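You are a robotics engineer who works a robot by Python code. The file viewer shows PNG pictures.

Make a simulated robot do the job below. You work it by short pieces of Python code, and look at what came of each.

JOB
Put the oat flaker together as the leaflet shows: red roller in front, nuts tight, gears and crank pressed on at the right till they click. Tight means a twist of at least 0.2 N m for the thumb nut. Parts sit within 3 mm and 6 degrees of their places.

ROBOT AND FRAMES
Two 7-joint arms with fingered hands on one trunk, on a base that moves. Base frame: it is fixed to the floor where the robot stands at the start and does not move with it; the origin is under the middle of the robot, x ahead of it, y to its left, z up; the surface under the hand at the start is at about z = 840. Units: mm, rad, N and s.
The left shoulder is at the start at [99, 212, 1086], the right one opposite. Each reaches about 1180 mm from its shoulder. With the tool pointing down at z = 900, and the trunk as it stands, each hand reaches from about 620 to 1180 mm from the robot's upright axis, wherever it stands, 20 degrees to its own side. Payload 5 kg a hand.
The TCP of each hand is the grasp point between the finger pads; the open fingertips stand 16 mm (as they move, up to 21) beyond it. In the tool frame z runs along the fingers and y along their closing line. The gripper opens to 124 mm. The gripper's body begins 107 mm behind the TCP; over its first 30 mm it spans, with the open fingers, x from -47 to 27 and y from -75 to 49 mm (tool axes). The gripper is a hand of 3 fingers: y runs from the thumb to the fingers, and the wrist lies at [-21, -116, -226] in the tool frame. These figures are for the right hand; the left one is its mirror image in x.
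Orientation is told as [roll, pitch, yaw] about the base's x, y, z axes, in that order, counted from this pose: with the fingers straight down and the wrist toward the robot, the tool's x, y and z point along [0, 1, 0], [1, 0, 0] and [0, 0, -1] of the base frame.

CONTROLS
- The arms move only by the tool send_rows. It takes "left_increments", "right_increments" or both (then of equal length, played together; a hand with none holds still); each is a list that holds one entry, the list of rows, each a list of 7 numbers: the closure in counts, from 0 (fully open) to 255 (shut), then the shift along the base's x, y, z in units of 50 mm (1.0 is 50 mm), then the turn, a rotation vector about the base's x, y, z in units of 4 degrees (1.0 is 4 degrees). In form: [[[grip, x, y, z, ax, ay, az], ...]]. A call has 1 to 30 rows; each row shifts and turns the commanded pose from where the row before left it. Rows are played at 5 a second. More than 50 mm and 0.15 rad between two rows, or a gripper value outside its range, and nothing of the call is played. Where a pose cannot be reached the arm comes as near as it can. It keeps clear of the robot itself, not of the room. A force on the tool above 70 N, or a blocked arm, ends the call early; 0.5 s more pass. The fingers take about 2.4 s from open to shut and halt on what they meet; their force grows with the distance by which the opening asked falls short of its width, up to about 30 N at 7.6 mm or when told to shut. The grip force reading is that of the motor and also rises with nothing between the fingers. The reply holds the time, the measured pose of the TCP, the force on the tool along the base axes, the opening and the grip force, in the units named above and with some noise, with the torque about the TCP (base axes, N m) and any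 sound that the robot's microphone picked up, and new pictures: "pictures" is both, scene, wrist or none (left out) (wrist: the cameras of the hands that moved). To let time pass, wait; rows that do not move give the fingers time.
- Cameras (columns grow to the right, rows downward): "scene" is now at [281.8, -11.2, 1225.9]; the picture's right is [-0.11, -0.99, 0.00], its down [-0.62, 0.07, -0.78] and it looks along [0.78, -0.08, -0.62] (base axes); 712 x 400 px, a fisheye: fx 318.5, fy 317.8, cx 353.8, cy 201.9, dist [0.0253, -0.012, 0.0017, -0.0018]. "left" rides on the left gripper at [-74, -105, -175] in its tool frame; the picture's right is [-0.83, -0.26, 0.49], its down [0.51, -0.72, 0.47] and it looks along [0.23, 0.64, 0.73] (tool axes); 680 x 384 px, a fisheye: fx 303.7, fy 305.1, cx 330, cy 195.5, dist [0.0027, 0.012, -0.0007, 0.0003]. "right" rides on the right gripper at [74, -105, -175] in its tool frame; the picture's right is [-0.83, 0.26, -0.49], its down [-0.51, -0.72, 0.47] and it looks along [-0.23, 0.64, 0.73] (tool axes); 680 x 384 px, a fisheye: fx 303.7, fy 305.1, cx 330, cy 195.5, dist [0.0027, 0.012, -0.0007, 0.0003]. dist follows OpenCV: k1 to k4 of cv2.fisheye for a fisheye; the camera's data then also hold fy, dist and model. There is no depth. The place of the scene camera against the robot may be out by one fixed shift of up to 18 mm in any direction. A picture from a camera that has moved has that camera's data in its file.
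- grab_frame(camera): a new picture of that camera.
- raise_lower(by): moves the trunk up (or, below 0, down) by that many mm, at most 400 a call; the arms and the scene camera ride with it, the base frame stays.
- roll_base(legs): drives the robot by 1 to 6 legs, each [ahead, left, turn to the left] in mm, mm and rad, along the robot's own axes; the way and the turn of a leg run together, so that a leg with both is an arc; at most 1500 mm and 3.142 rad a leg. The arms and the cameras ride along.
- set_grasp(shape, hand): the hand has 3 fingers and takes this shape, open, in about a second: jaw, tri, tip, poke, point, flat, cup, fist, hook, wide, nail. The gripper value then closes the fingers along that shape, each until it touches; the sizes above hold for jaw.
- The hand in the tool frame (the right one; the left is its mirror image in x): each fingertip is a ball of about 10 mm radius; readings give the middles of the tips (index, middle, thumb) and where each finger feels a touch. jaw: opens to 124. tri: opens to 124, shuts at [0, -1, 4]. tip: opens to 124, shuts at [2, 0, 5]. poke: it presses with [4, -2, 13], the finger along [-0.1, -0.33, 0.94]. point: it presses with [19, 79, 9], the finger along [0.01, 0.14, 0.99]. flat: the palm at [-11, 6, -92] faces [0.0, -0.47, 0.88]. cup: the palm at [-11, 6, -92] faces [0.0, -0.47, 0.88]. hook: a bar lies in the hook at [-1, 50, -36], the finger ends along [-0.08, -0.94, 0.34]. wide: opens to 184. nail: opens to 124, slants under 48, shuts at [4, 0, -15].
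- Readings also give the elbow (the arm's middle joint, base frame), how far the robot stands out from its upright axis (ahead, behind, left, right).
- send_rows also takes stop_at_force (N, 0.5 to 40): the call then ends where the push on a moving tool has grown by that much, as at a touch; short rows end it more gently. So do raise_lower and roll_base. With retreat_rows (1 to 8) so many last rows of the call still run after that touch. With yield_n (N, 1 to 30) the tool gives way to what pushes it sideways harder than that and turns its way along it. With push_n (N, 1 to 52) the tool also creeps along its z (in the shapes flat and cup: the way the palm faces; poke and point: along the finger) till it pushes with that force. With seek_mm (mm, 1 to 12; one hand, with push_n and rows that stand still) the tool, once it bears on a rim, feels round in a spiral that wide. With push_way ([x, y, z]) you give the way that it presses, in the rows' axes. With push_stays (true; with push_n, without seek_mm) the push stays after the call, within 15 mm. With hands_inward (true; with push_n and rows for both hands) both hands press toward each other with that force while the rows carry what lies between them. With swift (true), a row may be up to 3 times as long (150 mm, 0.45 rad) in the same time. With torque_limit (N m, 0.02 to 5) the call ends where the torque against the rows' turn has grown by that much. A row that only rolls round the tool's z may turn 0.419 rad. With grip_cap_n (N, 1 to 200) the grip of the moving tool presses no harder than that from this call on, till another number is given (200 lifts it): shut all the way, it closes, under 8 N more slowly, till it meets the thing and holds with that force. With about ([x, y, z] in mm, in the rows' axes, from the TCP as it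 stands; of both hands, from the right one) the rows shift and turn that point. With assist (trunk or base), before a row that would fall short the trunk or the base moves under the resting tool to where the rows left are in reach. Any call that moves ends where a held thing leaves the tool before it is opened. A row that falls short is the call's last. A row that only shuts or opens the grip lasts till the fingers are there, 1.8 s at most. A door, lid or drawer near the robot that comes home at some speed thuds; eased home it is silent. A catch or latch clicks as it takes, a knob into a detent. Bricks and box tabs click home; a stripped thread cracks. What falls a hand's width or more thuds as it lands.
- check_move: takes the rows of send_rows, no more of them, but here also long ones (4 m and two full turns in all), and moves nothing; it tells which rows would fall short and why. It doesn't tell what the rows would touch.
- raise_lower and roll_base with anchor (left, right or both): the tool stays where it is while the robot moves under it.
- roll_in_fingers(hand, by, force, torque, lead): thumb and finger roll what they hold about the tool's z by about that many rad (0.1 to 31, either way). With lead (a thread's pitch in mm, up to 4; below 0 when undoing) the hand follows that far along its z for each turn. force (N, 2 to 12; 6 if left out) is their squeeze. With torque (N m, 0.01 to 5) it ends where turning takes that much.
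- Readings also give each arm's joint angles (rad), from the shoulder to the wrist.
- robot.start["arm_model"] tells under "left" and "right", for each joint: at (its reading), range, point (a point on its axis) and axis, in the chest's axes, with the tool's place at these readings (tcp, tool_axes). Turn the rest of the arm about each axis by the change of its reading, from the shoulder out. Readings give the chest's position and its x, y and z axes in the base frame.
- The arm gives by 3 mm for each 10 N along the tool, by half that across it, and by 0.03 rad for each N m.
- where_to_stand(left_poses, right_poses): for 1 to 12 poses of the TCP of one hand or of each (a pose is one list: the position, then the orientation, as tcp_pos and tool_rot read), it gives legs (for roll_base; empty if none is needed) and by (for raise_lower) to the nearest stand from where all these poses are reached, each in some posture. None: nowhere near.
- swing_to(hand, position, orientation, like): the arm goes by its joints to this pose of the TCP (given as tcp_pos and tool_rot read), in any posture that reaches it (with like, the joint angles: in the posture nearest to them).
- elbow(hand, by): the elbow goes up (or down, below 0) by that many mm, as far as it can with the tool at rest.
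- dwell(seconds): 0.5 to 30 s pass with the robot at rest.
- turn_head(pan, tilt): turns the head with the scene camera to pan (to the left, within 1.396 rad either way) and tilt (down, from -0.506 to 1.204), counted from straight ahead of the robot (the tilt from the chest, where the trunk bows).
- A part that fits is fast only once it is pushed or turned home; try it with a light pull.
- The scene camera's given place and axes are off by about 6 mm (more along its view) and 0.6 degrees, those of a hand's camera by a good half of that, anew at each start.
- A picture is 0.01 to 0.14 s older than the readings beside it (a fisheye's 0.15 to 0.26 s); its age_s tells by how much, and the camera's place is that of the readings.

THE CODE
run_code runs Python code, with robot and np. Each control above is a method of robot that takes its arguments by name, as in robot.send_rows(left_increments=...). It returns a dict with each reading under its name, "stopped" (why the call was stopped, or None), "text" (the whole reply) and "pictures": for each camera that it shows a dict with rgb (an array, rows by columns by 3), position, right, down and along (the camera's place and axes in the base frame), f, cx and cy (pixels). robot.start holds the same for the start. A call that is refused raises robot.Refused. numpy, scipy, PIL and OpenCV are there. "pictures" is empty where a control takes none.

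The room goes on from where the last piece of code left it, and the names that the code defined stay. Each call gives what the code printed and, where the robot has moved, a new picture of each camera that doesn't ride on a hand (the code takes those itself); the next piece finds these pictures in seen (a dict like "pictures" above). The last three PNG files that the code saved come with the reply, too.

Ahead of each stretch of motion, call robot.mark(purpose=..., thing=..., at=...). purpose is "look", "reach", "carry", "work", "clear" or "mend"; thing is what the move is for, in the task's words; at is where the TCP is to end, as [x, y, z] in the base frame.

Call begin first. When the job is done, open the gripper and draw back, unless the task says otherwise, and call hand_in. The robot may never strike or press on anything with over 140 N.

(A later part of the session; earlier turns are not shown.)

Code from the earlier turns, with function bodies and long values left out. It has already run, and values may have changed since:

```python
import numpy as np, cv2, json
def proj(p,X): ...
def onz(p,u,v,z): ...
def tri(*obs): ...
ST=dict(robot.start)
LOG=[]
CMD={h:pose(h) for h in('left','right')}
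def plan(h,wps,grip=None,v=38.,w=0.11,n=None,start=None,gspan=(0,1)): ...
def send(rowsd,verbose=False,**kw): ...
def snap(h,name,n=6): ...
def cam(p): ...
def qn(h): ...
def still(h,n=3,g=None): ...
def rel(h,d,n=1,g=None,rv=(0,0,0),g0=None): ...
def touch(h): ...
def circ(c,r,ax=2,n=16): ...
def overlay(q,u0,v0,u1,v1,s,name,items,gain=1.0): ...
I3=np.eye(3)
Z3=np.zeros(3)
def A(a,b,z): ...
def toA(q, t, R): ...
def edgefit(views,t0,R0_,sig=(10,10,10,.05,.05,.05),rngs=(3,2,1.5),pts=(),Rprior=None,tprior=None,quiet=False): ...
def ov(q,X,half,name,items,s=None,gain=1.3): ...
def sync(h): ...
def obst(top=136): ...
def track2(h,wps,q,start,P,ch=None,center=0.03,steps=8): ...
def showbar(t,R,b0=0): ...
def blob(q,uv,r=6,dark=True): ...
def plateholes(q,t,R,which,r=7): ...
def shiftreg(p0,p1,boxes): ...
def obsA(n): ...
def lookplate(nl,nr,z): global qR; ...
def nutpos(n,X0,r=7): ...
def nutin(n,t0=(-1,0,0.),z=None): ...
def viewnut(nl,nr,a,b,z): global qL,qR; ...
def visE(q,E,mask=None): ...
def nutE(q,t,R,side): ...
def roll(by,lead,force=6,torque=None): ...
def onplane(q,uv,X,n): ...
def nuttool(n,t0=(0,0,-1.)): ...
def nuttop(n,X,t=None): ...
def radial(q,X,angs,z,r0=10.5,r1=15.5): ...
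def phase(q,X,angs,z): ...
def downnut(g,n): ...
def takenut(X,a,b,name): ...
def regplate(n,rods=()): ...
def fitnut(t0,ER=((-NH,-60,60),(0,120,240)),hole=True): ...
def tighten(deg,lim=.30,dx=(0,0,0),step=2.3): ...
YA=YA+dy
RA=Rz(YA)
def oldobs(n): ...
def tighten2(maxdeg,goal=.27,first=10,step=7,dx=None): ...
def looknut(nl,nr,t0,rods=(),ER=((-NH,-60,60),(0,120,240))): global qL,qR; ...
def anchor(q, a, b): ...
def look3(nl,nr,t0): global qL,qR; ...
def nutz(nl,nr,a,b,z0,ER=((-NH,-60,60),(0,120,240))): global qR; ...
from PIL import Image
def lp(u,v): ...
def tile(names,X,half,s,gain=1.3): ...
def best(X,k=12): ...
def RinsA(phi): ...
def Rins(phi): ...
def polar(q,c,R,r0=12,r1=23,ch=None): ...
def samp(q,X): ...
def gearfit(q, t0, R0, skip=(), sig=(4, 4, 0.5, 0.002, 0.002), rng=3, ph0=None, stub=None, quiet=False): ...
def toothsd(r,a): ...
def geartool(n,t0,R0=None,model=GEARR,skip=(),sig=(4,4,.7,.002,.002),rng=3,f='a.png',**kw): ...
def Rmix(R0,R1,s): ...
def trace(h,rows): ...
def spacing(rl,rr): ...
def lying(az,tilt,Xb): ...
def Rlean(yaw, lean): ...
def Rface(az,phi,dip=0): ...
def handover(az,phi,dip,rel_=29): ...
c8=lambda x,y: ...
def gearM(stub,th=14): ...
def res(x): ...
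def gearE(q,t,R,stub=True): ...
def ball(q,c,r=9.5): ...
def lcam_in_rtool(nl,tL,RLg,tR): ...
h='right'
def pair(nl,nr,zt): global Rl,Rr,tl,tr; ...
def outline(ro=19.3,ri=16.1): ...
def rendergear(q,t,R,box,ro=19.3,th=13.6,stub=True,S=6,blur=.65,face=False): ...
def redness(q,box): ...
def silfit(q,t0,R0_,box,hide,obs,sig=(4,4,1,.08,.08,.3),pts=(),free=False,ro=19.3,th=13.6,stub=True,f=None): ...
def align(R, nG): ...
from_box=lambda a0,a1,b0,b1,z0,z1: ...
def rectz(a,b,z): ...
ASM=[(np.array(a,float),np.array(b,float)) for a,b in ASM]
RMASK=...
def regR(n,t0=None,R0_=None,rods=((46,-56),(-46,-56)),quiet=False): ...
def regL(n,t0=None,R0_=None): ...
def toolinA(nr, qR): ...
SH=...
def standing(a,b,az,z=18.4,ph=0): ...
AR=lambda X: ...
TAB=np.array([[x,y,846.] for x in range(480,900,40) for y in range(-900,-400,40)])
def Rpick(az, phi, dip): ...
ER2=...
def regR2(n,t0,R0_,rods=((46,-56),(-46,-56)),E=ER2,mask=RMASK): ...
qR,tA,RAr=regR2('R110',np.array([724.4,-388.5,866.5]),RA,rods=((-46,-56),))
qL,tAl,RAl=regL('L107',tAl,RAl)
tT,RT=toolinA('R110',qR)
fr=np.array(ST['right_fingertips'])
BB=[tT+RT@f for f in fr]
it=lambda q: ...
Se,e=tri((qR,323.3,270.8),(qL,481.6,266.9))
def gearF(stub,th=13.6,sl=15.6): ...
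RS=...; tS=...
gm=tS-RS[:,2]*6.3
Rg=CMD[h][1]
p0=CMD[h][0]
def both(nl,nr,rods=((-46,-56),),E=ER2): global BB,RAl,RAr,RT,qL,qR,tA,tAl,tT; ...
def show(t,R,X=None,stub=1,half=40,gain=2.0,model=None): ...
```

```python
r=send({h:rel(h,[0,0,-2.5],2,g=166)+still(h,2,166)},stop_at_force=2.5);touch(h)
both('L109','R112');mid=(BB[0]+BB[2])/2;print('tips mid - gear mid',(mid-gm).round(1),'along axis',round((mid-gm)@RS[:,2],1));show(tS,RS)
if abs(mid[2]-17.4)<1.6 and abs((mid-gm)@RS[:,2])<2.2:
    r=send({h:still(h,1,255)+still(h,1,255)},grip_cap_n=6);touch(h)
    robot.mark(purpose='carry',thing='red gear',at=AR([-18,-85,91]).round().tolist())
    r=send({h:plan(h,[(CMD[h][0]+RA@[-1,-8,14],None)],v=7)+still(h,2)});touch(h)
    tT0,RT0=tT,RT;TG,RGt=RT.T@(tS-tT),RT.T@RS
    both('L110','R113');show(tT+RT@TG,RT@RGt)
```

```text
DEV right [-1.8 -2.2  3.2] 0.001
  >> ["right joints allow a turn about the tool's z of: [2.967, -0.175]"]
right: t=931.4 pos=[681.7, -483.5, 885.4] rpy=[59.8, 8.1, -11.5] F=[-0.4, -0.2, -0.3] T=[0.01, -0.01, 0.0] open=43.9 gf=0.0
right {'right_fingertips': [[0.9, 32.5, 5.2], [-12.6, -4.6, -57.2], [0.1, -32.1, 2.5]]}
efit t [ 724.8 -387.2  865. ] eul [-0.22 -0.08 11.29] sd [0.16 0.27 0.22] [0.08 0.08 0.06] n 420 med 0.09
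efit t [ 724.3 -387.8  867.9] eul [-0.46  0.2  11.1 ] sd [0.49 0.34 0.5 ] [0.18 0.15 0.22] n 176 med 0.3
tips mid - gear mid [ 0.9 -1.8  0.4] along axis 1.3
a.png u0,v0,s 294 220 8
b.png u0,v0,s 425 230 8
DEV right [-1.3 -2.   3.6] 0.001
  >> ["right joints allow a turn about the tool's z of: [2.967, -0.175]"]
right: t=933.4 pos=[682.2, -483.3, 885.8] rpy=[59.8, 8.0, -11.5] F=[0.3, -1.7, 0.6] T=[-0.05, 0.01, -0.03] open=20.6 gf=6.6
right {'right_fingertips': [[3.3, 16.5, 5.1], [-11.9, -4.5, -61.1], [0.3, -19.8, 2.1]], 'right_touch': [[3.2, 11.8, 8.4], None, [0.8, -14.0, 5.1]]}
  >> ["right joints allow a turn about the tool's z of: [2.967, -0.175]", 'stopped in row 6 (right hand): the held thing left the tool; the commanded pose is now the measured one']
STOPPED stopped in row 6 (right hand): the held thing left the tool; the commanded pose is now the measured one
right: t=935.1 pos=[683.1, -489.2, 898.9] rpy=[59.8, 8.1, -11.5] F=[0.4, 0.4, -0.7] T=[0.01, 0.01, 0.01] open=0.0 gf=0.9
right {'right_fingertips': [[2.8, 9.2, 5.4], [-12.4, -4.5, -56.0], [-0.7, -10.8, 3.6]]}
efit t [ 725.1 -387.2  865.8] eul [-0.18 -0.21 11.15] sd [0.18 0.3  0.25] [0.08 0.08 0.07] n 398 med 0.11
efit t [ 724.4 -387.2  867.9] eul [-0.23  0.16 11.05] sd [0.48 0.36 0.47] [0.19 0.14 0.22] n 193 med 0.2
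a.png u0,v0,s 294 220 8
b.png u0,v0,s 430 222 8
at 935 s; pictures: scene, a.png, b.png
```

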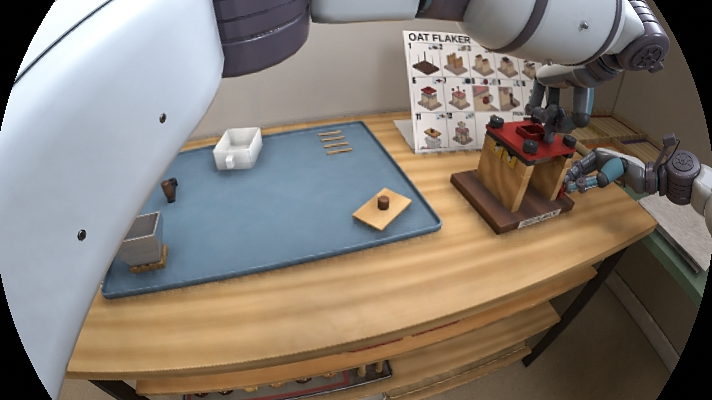

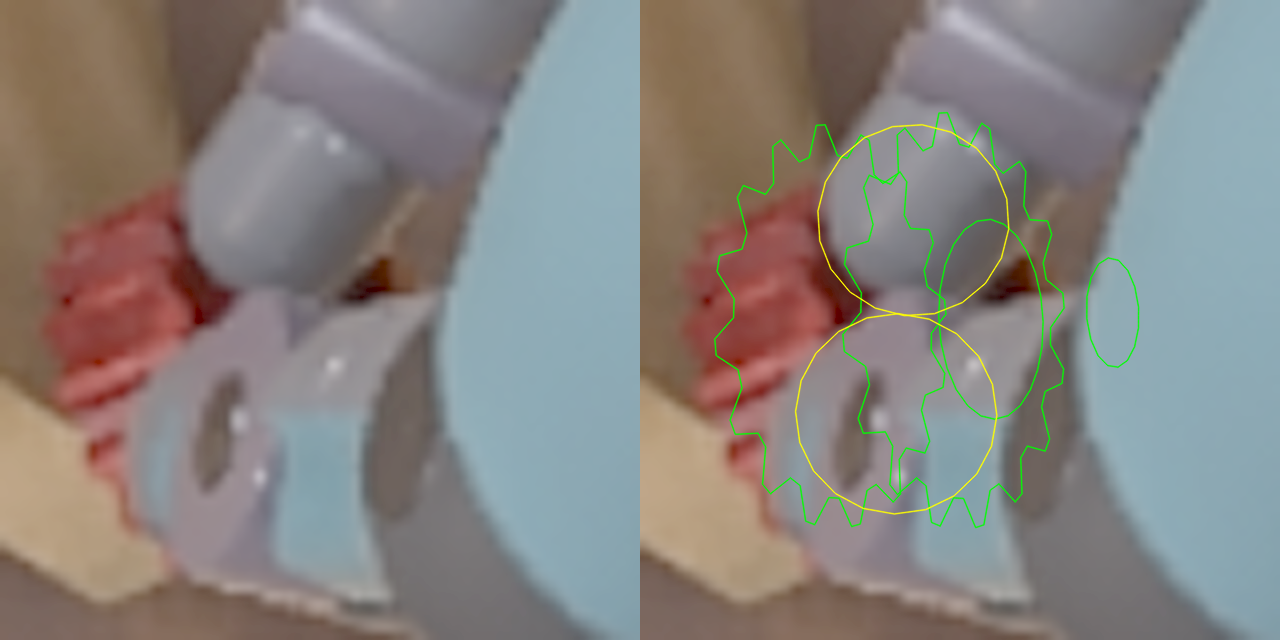

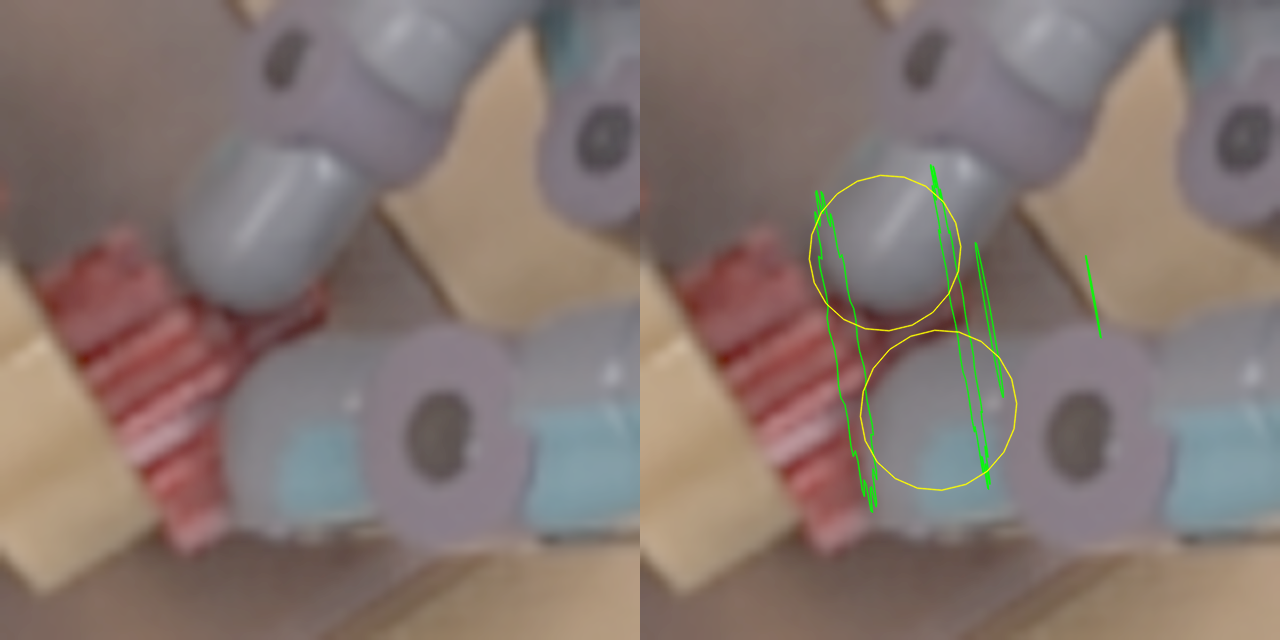

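```python
t1=tile(['L109','L110'],A(-58,-80,18),50,7,1.9);t2=tile(['R112','R113'],A(-58,-80,18),50,7,1.9)
Image.fromarray(np.vstack([np.hstack(t1),np.hstack(t2)])).save('a.png')
print(LOG[-2]['text'])
```

```text
t: 933.4
left_tcp_pos: [691.0, -394.8, 998.4]
left_tool_rot: [-0.007, -0.004, 0.123]
left_force: [1.1, 0.2, -0.6]
left_mean force: [-0.64, -0.33, 1.36]
left_wrist_torque: [0.03, 0.0, 0.03]
left_opening: 0.2
left_finger_force: 0.1
left_shape: poke
left_fingertips: [[-4.3, -0.3, 3.9], [12.3, -4.9, -57.0], [-8.0, -4.3, -48.8]]
left_joint angles: [2.524, -0.26, -1.609, 1.302, 1.255, -1.6, 1.677]
left_elbow: [526.9, 50.1, 1225.5]
right_tcp_pos: [682.2, -483.3, 885.8]
right_tool_rot: [1.044, 0.139, -0.201]
right_force: [0.3, -1.7, 0.6]
right_mean force: [-0.11, -0.86, 0.37]
right_wrist_torque: [-0.05, 0.01, -0.03]
right_opening: 20.6
right_finger_force: 6.6
right_shape: tip
right_fingertips: [[3.3, 16.5, 5.1], [-11.9, -4.5, -61.1], [0.3, -19.8, 2.1]]
right_touch: [[3.2, 11.8, 8.4], -, [0.8, -14.0, 5.1]]
right_joint angles: [1.604, 1.63, -1.196, 1.768, 2.552, -0.59, 0.159]
right_elbow: [109.0, -688.2, 1090.9]
right joints allow a turn about the tool's z of: [2.967, -0.175]
trunk travel left (down, up): [-274.0, 289.0]
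robot x, y, heading: [2.4, 0.5, -0.003]
stands out: [745.0, 297.0, 292.0, 801.0]
chest position: [82.6, -0.2, 1097.6]
chest axes: [[0.8072, 0.0, -0.5903], [0.0001, 1.0, 0.0001], [0.5903, -0.0002, 0.8072]]
head pan, tilt: [-0.106, 0.672]
at 935 s; pictures: a.png
```

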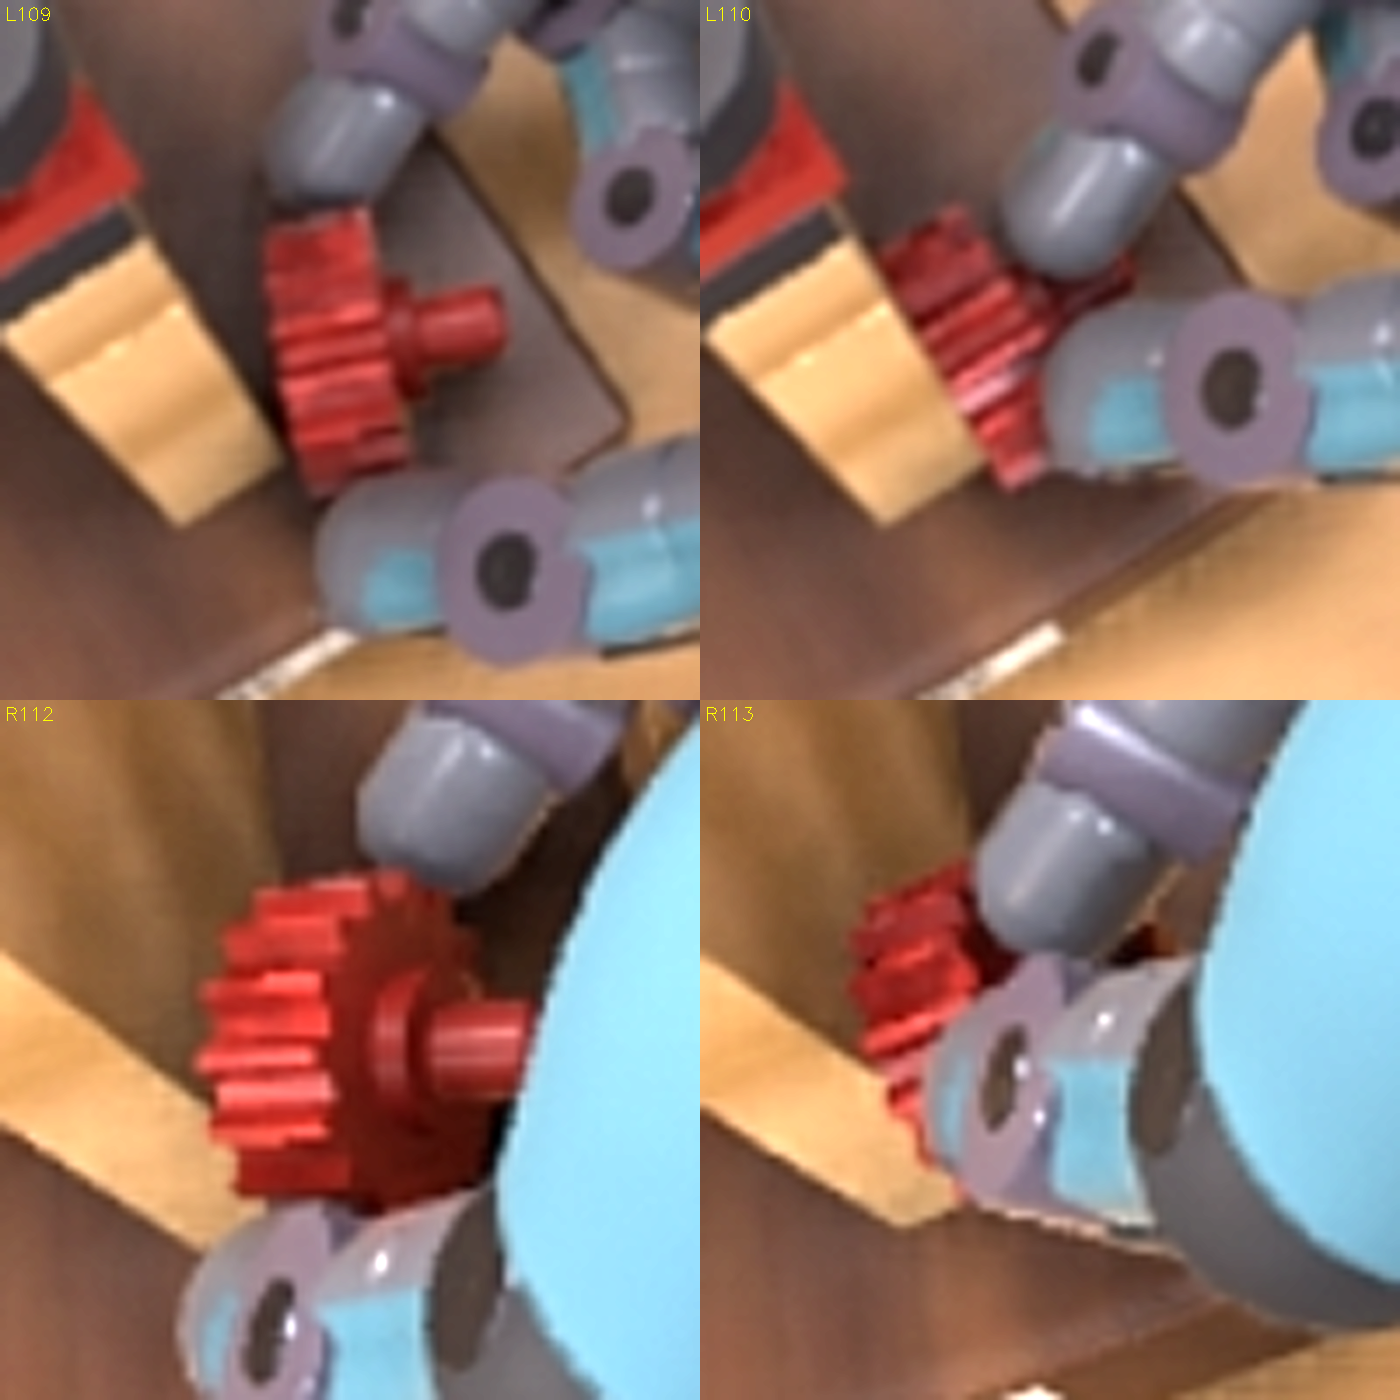

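```python
u,v=proj(cam('L110'),A(-58,-80,18));u0,v0=int(u-50),int(v-50);c7=lambda x,y:(u0+(x-700)/7-.5,v0+y/7-.5)
P=[onz(qL,*c7(*p),17.2) for p in((955,205),(1008,487),(1135,275))];print(np.round(P,1))
tS,RS=standing((P[0][0]+P[1][0])/2,-79.3,-90,17.2,ph=5);print(tS);show(tS,RS)
```

```text
[[-30.2 -79.1  17.2]
 [-69.4 -65.   17.2]
 [-53.9 -94.8  17.2]]
[-49.78090004 -79.3         17.2       ]
a.png u0,v0,s 287 222 8
b.png u0,v0,s 415 225 8
at 935 s; pictures: a.png, b.png
```

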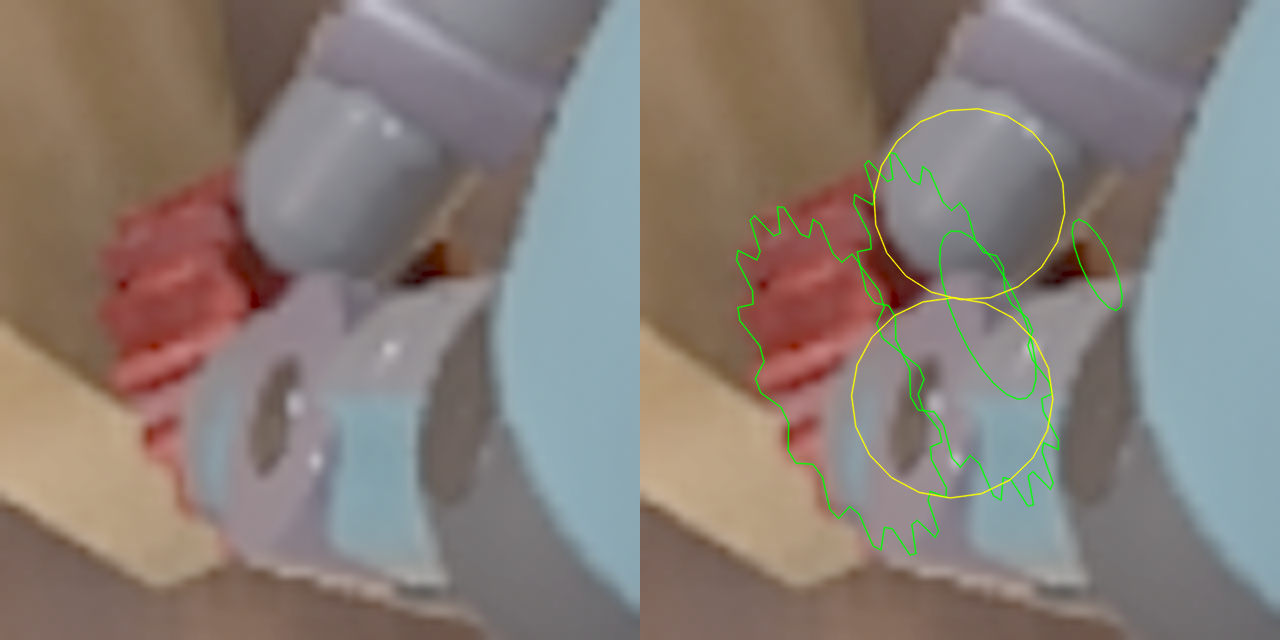

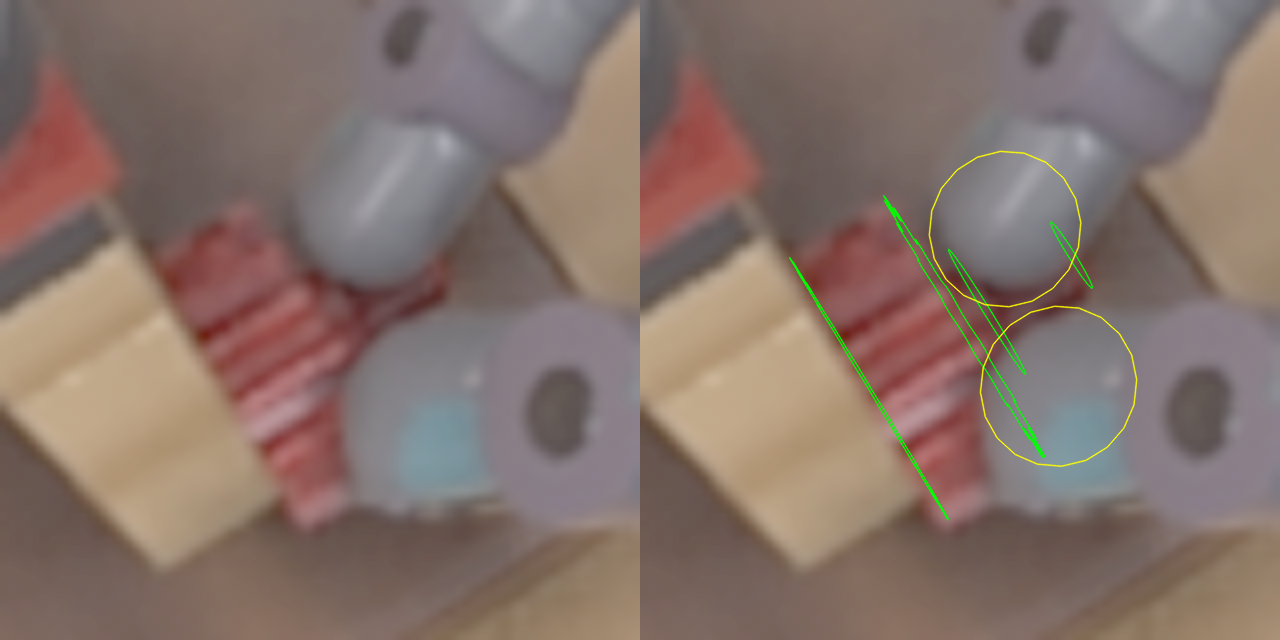

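```python
tS,RS=standing(-50.6,-78.9,-90,17.2,ph=5)
RG_=Rpick(YA+90,80,20);PC=np.array([1.3,.4,3.8])   # middle of the pinch in the right camera's tool frame
def toCMD(XA):
    # a point in the assembly frame -> the commanded frame, relative to the hand as last registered
    return CMD[h][0]+RA@(np.array(XA,float)-tT)
robot.mark(purpose='mend',thing='red gear, by its stub',at=AR([-50,-92,18]).round().tolist())
CMD[h]=sync(h);gs=tS+RS[:,2]*11;gp=toCMD(gs)-RG_@PC
w=[(CMD[h][0]+RA@[0,-12,4],Rmix(CMD[h][1],RG_,.25)),(gp+RA@[0,-17,3],RG_)]
q=track2('right',w+[(gp,RG_),(gp+[0,-10,30],RG_),(AR([-18,-125,91]),Rpick(YA+90,60,20)),(AR([-18,-96,91]),Rpick(YA+90,60,20))],qn('right'),CMD['right'],np.vstack([TAB,obst()]))
r=send({h:plan(h,w,v=7,w=.06,grip=204,gspan=(.3,.8))+still(h,3,204)});touch(h)
both('L111','R114');show(tS,RS);mid=(BB[0]+BB[2])/2;print('tips mid - stub point',(mid-gs).round(1))
```

```text
[ 686. -500.  903.] [62.  9. -6.] [ 1.66  1.59 -1.2   1.65  2.63 -0.77  0.08] err 0.0 cam 108 el [ 128. -691. 1083.] clear 68 244
[ 696. -507.  887.] [70. 10. 11.] [ 1.58  1.39 -1.09  1.35  2.71 -1.18 -0.08] err 0.0 cam 107 el [ 203. -677. 1031.] clear 38 197
[ 692. -490.  884.] [70. 10. 11.] [ 1.41  1.38 -0.89  1.4   2.66 -1.15 -0.04] err 0.0 cam 108 el [ 196. -677. 1019.] clear 37 197
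[ 692. -500.  914.] [70. 10. 11.] [ 1.3   1.37 -0.68  1.39  2.59 -1.21  0.05] err 0.0 cam 108 el [ 194. -676. 1010.] clear 41 199
[ 731. -515.  957.] [70. 30. 11.] [ 1.58  1.19 -0.68  1.18  2.23 -1.56  0.5 ] err 0.0 cam 108 el [ 277. -647.  992.] clear 70 187
[ 725. -487.  957.] [70. 30. 11.] [ 1.52  1.2  -0.62  1.27  2.23 -1.51  0.55] err 0.0 cam 108 el [ 266. -650.  986.] clear 109 187
  >> ["right joints allow a turn about the tool's z of: [1.92, -1.396]"]
right: t=937.7 pos=[694.6, -506.8, 885.8] rpy=[70.1, 10.1, 11.2] F=[-0.4, -0.8, 0.9] T=[0.04, 0.01, -0.02] open=23.8 gf=0.2
right {'right_fingertips': [[2.1, 22.1, 4.9], [-13.3, -3.8, -57.0], [0.5, -23.5, 2.6]]}
efit t [ 724.4 -387.9  865.3] eul [-0.09 -0.14 11.01] sd [0.13 0.35 0.2 ] [0.11 0.07 0.08] n 395 med 0.11
efit t [ 724.3 -386.8  868. ] eul [1.000e-02 1.900e-01 1.116e+01] sd [0.45 0.34 0.48] [0.18 0.14 0.21] n 176 med 0.11
a.png u0,v0,s 263 224 8
b.png u0,v0,s 415 226 8
tips mid - stub point [ -0.8 -17.3   3.1]
at 938 s; pictures: scene, a.png, b.png
```

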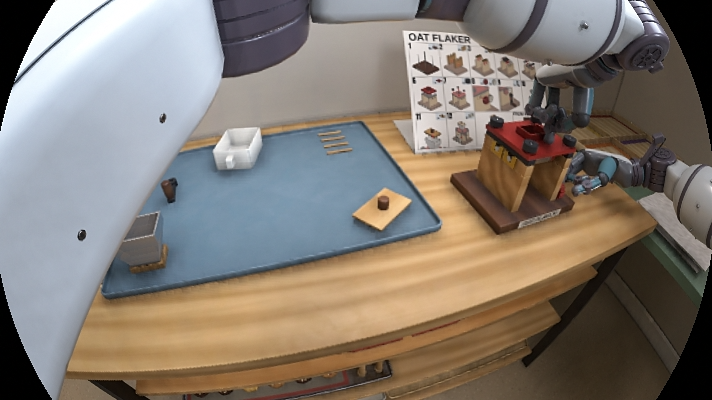

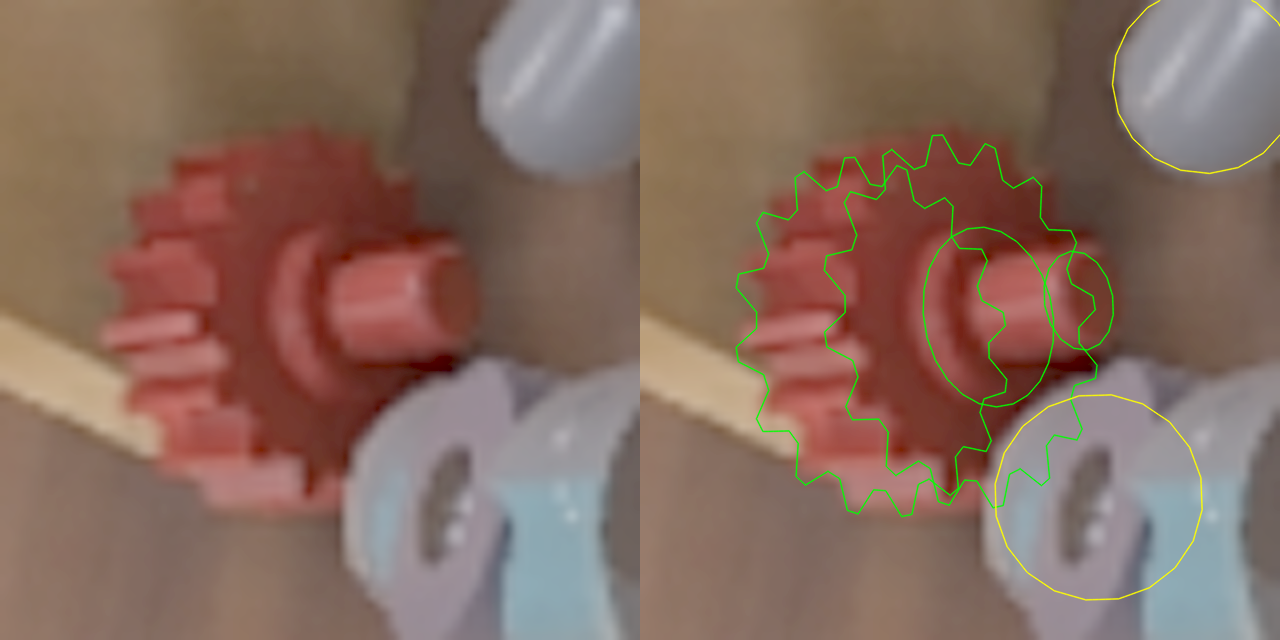

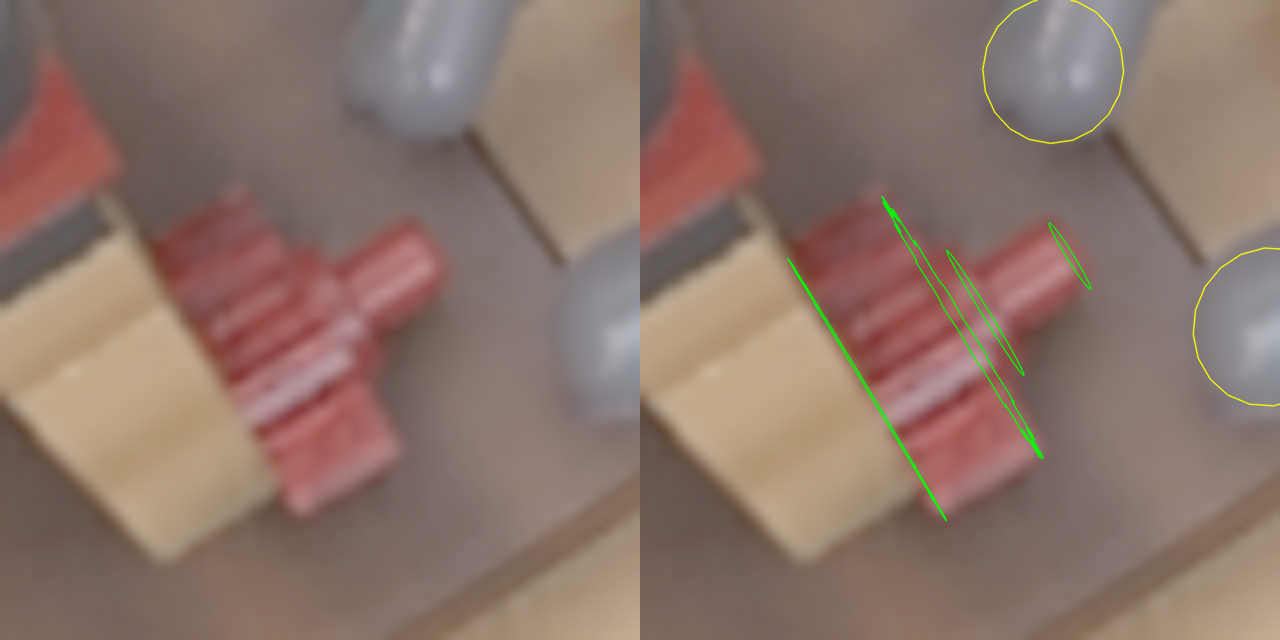

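```python
tS,RS=standing(-50.2,-78.9,-90,17.1,ph=5);gs=tS+RS[:,2]*10.5
CMD[h]=sync(h);p0=CMD[h][0];d=gs-mid
r=send({h:plan(h,[(p0+RA@[d[0],6,d[2]],None),(p0+RA@d,None)],v=3.5,grip=218,gspan=(0,.4))+still(h,3,218)},stop_at_force=2.5);touch(h)
both('L112','R115');show(tS,RS);mid=(BB[0]+BB[2])/2;print('tips mid - stub point',(mid-gs).round(1),[b.round(1) for b in BB])
```

```text
>> ["right joints allow a turn about the tool's z of: [1.92, -1.571]", 'stopped in row 11 (right hand): the held thing left the tool; the commanded pose is now the measured one']
STOPPED stopped in row 11 (right hand): the held thing left the tool; the commanded pose is now the measured one
right: t=940.5 pos=[691.9, -489.2, 882.0] rpy=[70.1, 10.1, 11.1] F=[-0.2, -0.1, 0.8] T=[0.01, -0.03, -0.01] open=19.7 gf=0.0
right {'right_fingertips': [[1.1, 20.0, 5.1], [-12.2, -3.6, -57.7], [-0.3, -20.4, 4.3]]}
efit t [ 724.3 -387.8  863.9] eul [-0.14 -0.08 11.13] sd [0.12 0.31 0.18] [0.1  0.07 0.07] n 413 med 0.11
efit t [ 724.  -386.4  868.3] eul [ 0.27  0.16 11.37] sd [0.46 0.29 0.49] [0.16 0.14 0.21] n 181 med 0.12
a.png u0,v0,s 276 220 8
b.png u0,v0,s 414 226 8
tips mid - stub point [ 0.   0.  -1.4] [array([-30.2, -88.8,  12.7]), array([ -51.9, -152.4,   25.5]), array([-70.2, -90. ,  18.8])]
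at 940 s; pictures: scene, a.png, b.png
```

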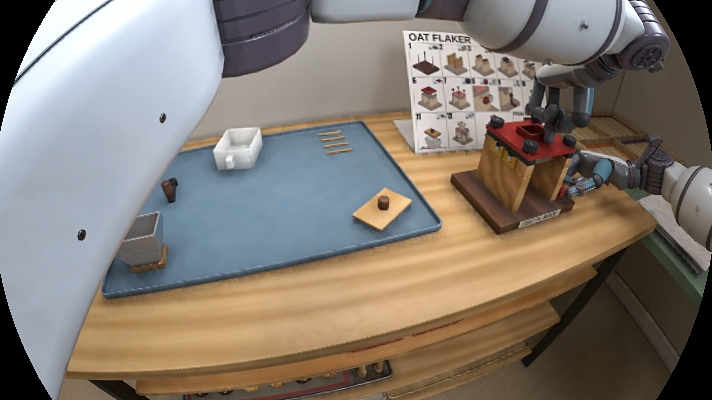

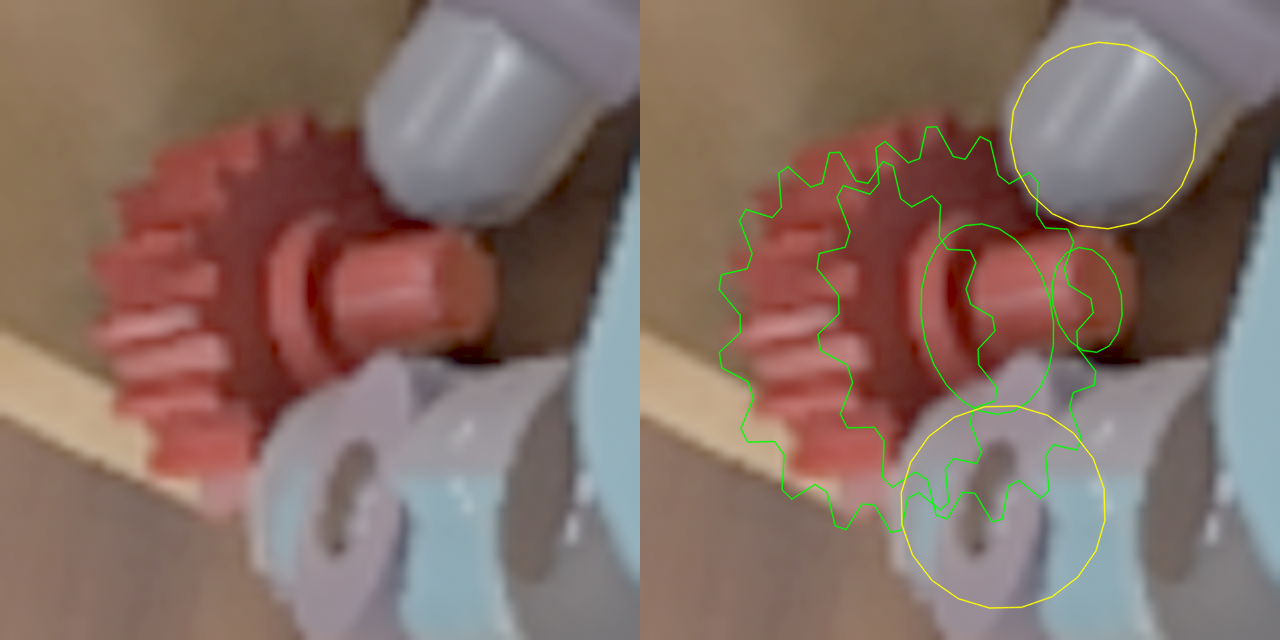

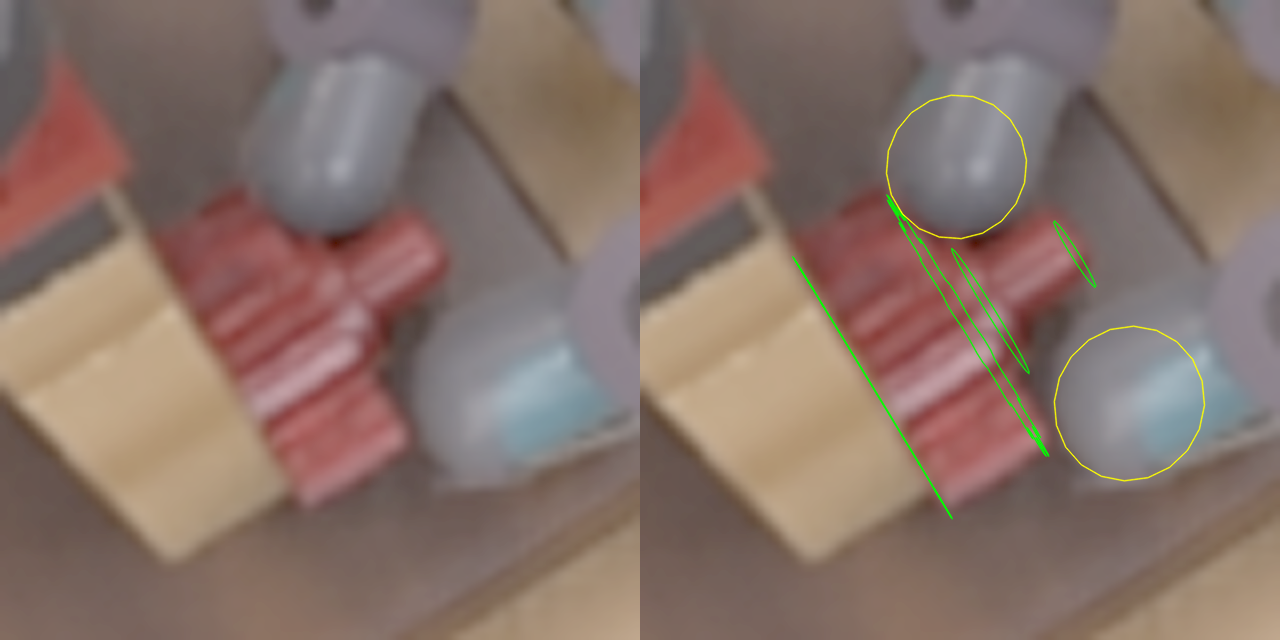

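```python
tS,RS=standing(-49.3,-78.9,-90,17.1,ph=5)
r=send({h:rel(h,RA@[.8,0,1.1],2,g=222)+still(h,2,222)});touch(h)
both('L113','R116');mid=(BB[0]+BB[2])/2;print('tips mid - stub axis',(mid-tS).round(1))
if abs(mid[2]-17.1)<1.3:
    r=send({h:still(h,1,255)+still(h,1,255)},grip_cap_n=5);touch(h)
    both('L114','R117')
show(tS,RS)
```

```text
>> ["right joints allow a turn about the tool's z of: [1.92, -1.571]"]
right: t=941.6 pos=[691.8, -491.1, 883.0] rpy=[70.1, 10.1, 11.1] F=[0.6, 0.2, 0.3] T=[-0.03, -0.01, 0.0] open=14.4 gf=0.0
right {'right_fingertips': [[2.7, 18.1, 5.4], [-13.2, -4.6, -57.3], [-0.8, -18.6, 3.7]]}
efit t [ 724.2 -386.7  865.1] eul [-0.2  -0.14 11.19] sd [0.12 0.3  0.19] [0.11 0.08 0.07] n 402 med 0.1
efit t [ 723.8 -386.   868.7] eul [ 0.45  0.18 11.55] sd [0.41 0.28 0.46] [0.15 0.12 0.18] n 178 med 0.12
tips mid - stub axis [ -0.  -11.    0.1]
DEV right [ 0.5 -3.6  1.7] 0.004
  >> ["right joints allow a turn about the tool's z of: [1.92, -1.571]"]
right: t=943.0 pos=[693.2, -492.6, 884.8] rpy=[70.2, 10.0, 10.9] F=[1.1, -1.4, 1.7] T=[0.06, -0.01, -0.06] open=0.7 gf=5.2
right {'right_fingertips': [[3.2, 7.7, 4.5], [-12.7, -4.4, -65.5], [-0.3, -9.9, 2.9]], 'right_touch': [[3.2, 7.1, 9.8], None, [-0.9, -3.4, 4.0]]}
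efit t [ 725.  -387.8  865.3] eul [-0.13 -0.11 11.11] sd [0.12 0.31 0.19] [0.1  0.07 0.07] n 403 med 0.1
efit t [ 722.5 -383.9  867.2] eul [ 0.49  0.27 11.57] sd [0.43 0.31 0.49] [0.16 0.13 0.2 ] n 187 med 0.14
a.png u0,v0,s 276 221 8
b.png u0,v0,s 413 226 8
at 943 s; pictures: scene, a.png, b.png
```

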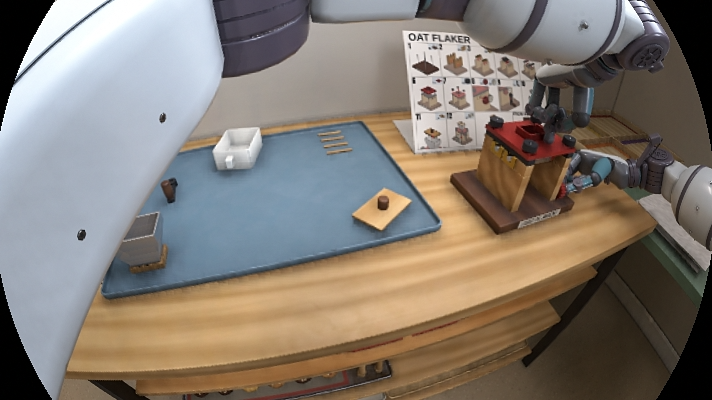

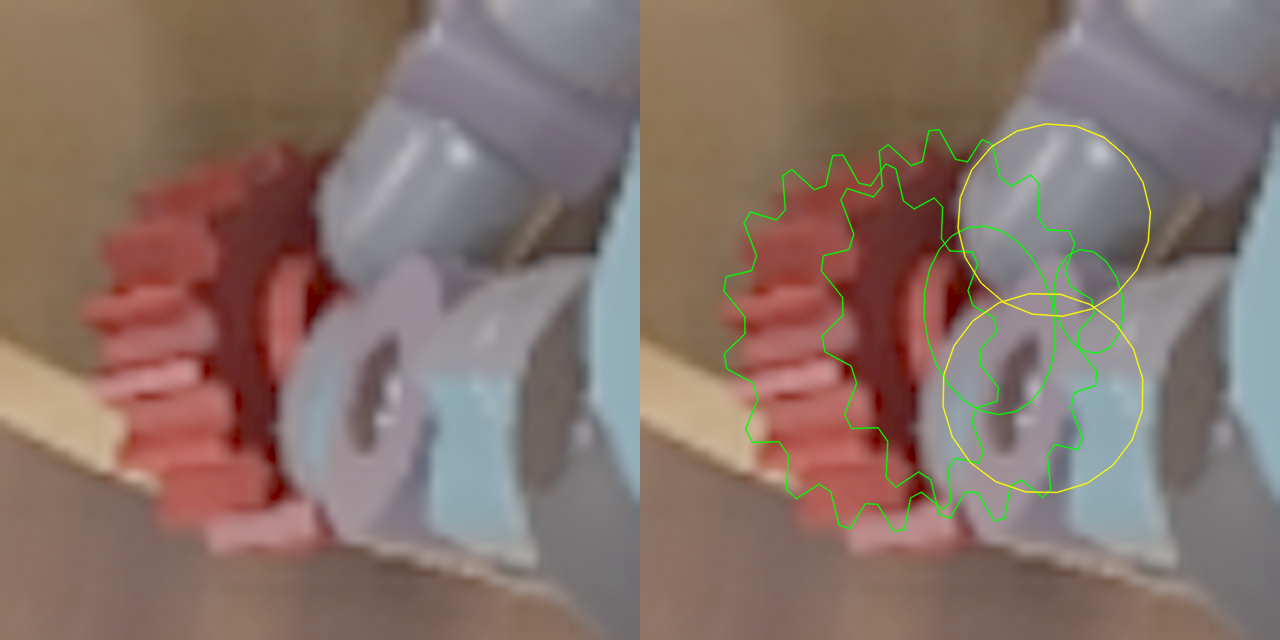

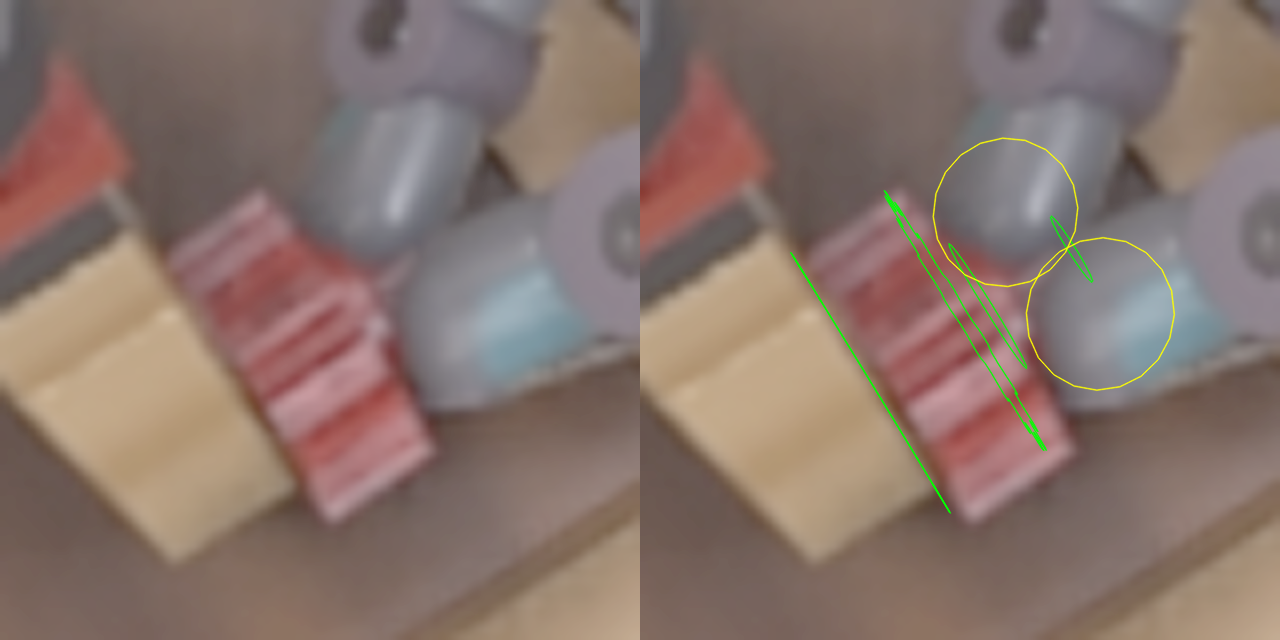

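```python
r=send({h:still(h,3,255)},grip_cap_n=2.5);touch(h)
robot.mark(purpose='carry',thing='red gear',at=AR([-18,-96,91]).round().tolist())
r=send({h:plan(h,[(CMD[h][0]+RA@[0,-5,7],None)],v=4)+still(h,2)});touch(h)
TG,RGt=RT.T@(tS+[-2,-1.3,0]-tT),RT.T@RS
both('L115','R118');show(tT+RT@TG,RT@RGt)
```

```text
DEV right [ 1.2 -2.5  1.9] 0.004
  >> ["right joints allow a turn about the tool's z of: [1.92, -1.571]"]
right: t=944.0 pos=[693.9, -491.5, 885.0] rpy=[70.2, 10.0, 10.9] F=[0.9, -4.4, 5.9] T=[0.01, 0.0, 0.03] open=0.1 gf=2.7
right {'right_fingertips': [[3.9, 7.0, 5.2], [-13.3, -3.8, -65.1], [1.2, -9.0, 3.1]], 'right_touch': [[2.2, 6.7, 11.3], None, [0.8, -6.3, 6.9]]}
  >> ["right joints allow a turn about the tool's z of: [1.92, -1.571]"]
right: t=945.5 pos=[694.1, -495.5, 890.7] rpy=[70.2, 10.1, 11.0] F=[-0.4, 0.8, 1.5] T=[-0.03, 0.02, 0.0] open=0.1 gf=2.2
right {'right_fingertips': [[3.9, 7.0, 5.2], [-12.5, -3.7, -64.6], [-0.2, -8.0, 3.0]]}
efit t [ 724.5 -387.3  865.4] eul [-0.1  -0.1  11.16] sd [0.13 0.32 0.21] [0.11 0.08 0.07] n 386 med 0.1
efit t [ 722.2 -384.1  867.6] eul [ 0.56  0.33 11.62] sd [0.38 0.3  0.44] [0.15 0.11 0.17] n 173 med 0.13
a.png u0,v0,s 277 223 8
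b.png u0,v0,s 418 222 8
at 946 s; pictures: scene, a.png, b.png
```

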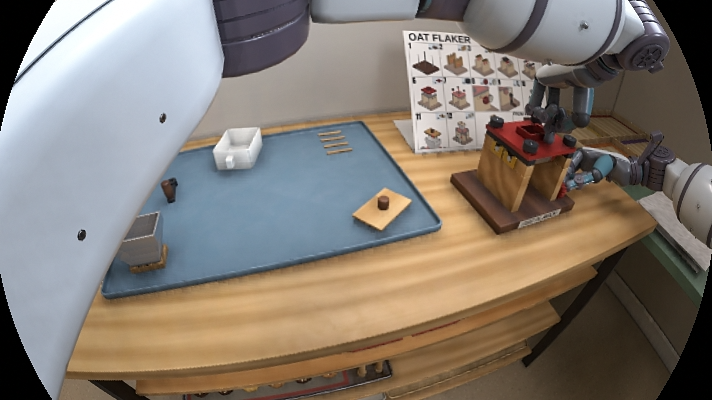

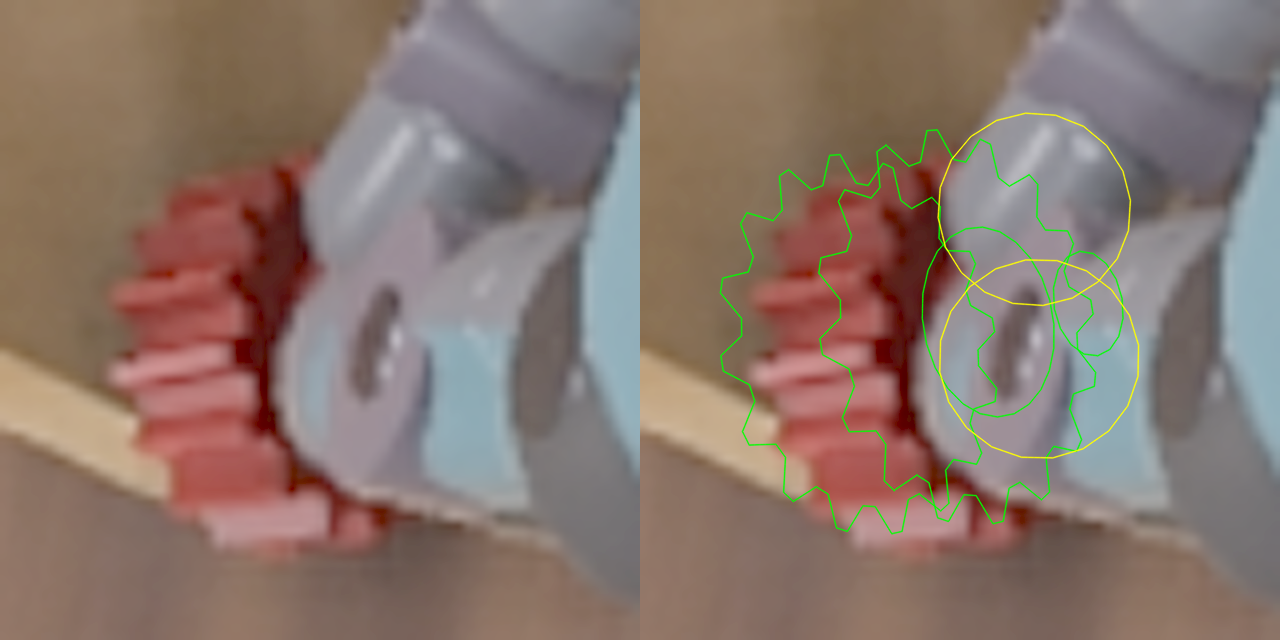

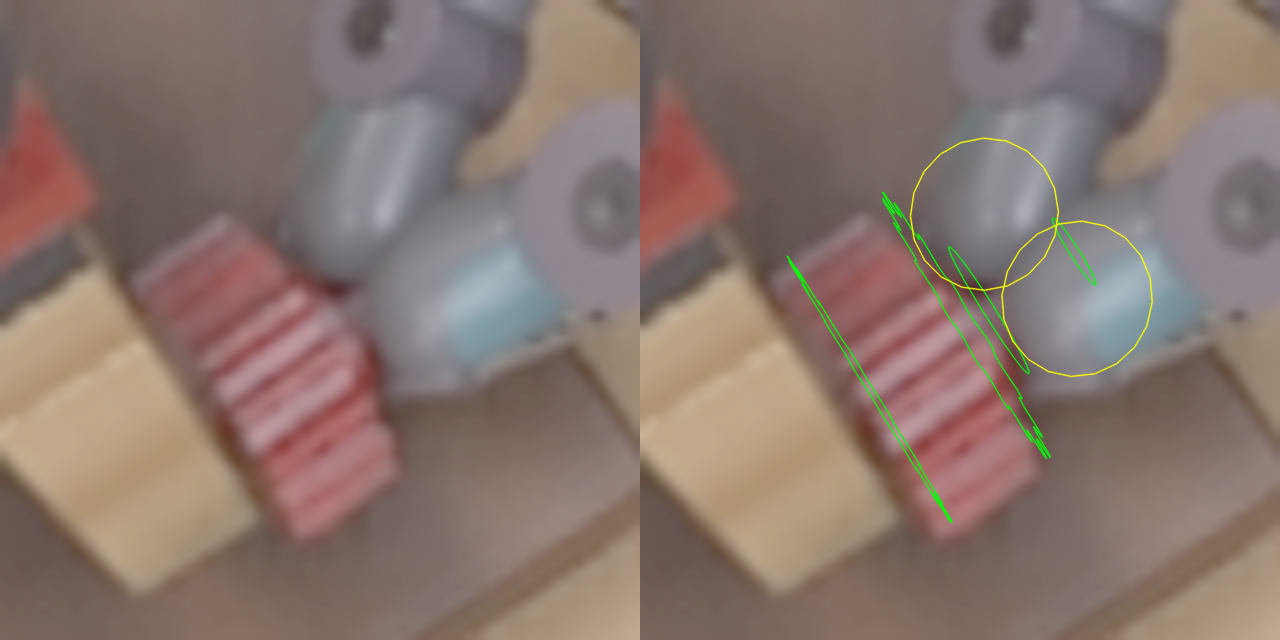

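```python
robot.mark(purpose='mend',thing='red gear, by its stub',at=AR([-53,-92,18]).round().tolist())
r=send({h:still(h,1,220)},grip_cap_n=2.5);touch(h)
both('L116','R119')
tS,RS=standing(-53,-80.5,-90,17,ph=5);show(tS,RS);print([b.round(1) for b in BB])
```

```text
>> ["right joints allow a turn about the tool's z of: [1.92, -1.571]"]
right: t=946.7 pos=[694.1, -495.6, 890.7] rpy=[70.2, 10.1, 11.0] F=[0.2, -0.3, -0.2] T=[-0.01, 0.0, 0.01] open=15.8 gf=0.0
right {'right_fingertips': [[2.1, 17.4, 6.8], [-13.0, -3.8, -56.4], [0.2, -19.2, 3.0]]}
efit t [ 724.5 -387.4  865.1] eul [-0.1  -0.08 11.16] sd [0.13 0.33 0.21] [0.11 0.09 0.07] n 385 med 0.1
efit t [ 722.2 -384.   867.5] eul [ 0.63  0.33 11.67] sd [0.37 0.27 0.43] [0.13 0.11 0.15] n 176 med 0.12
a.png u0,v0,s 279 229 8
b.png u0,v0,s 417 228 8
[array([-31.6, -92.1,  21.8]), array([ -51.2, -156.7,   32.6]), array([-67.7, -96.3,  27.8])]
at 947 s; pictures: scene, a.png, b.png
```

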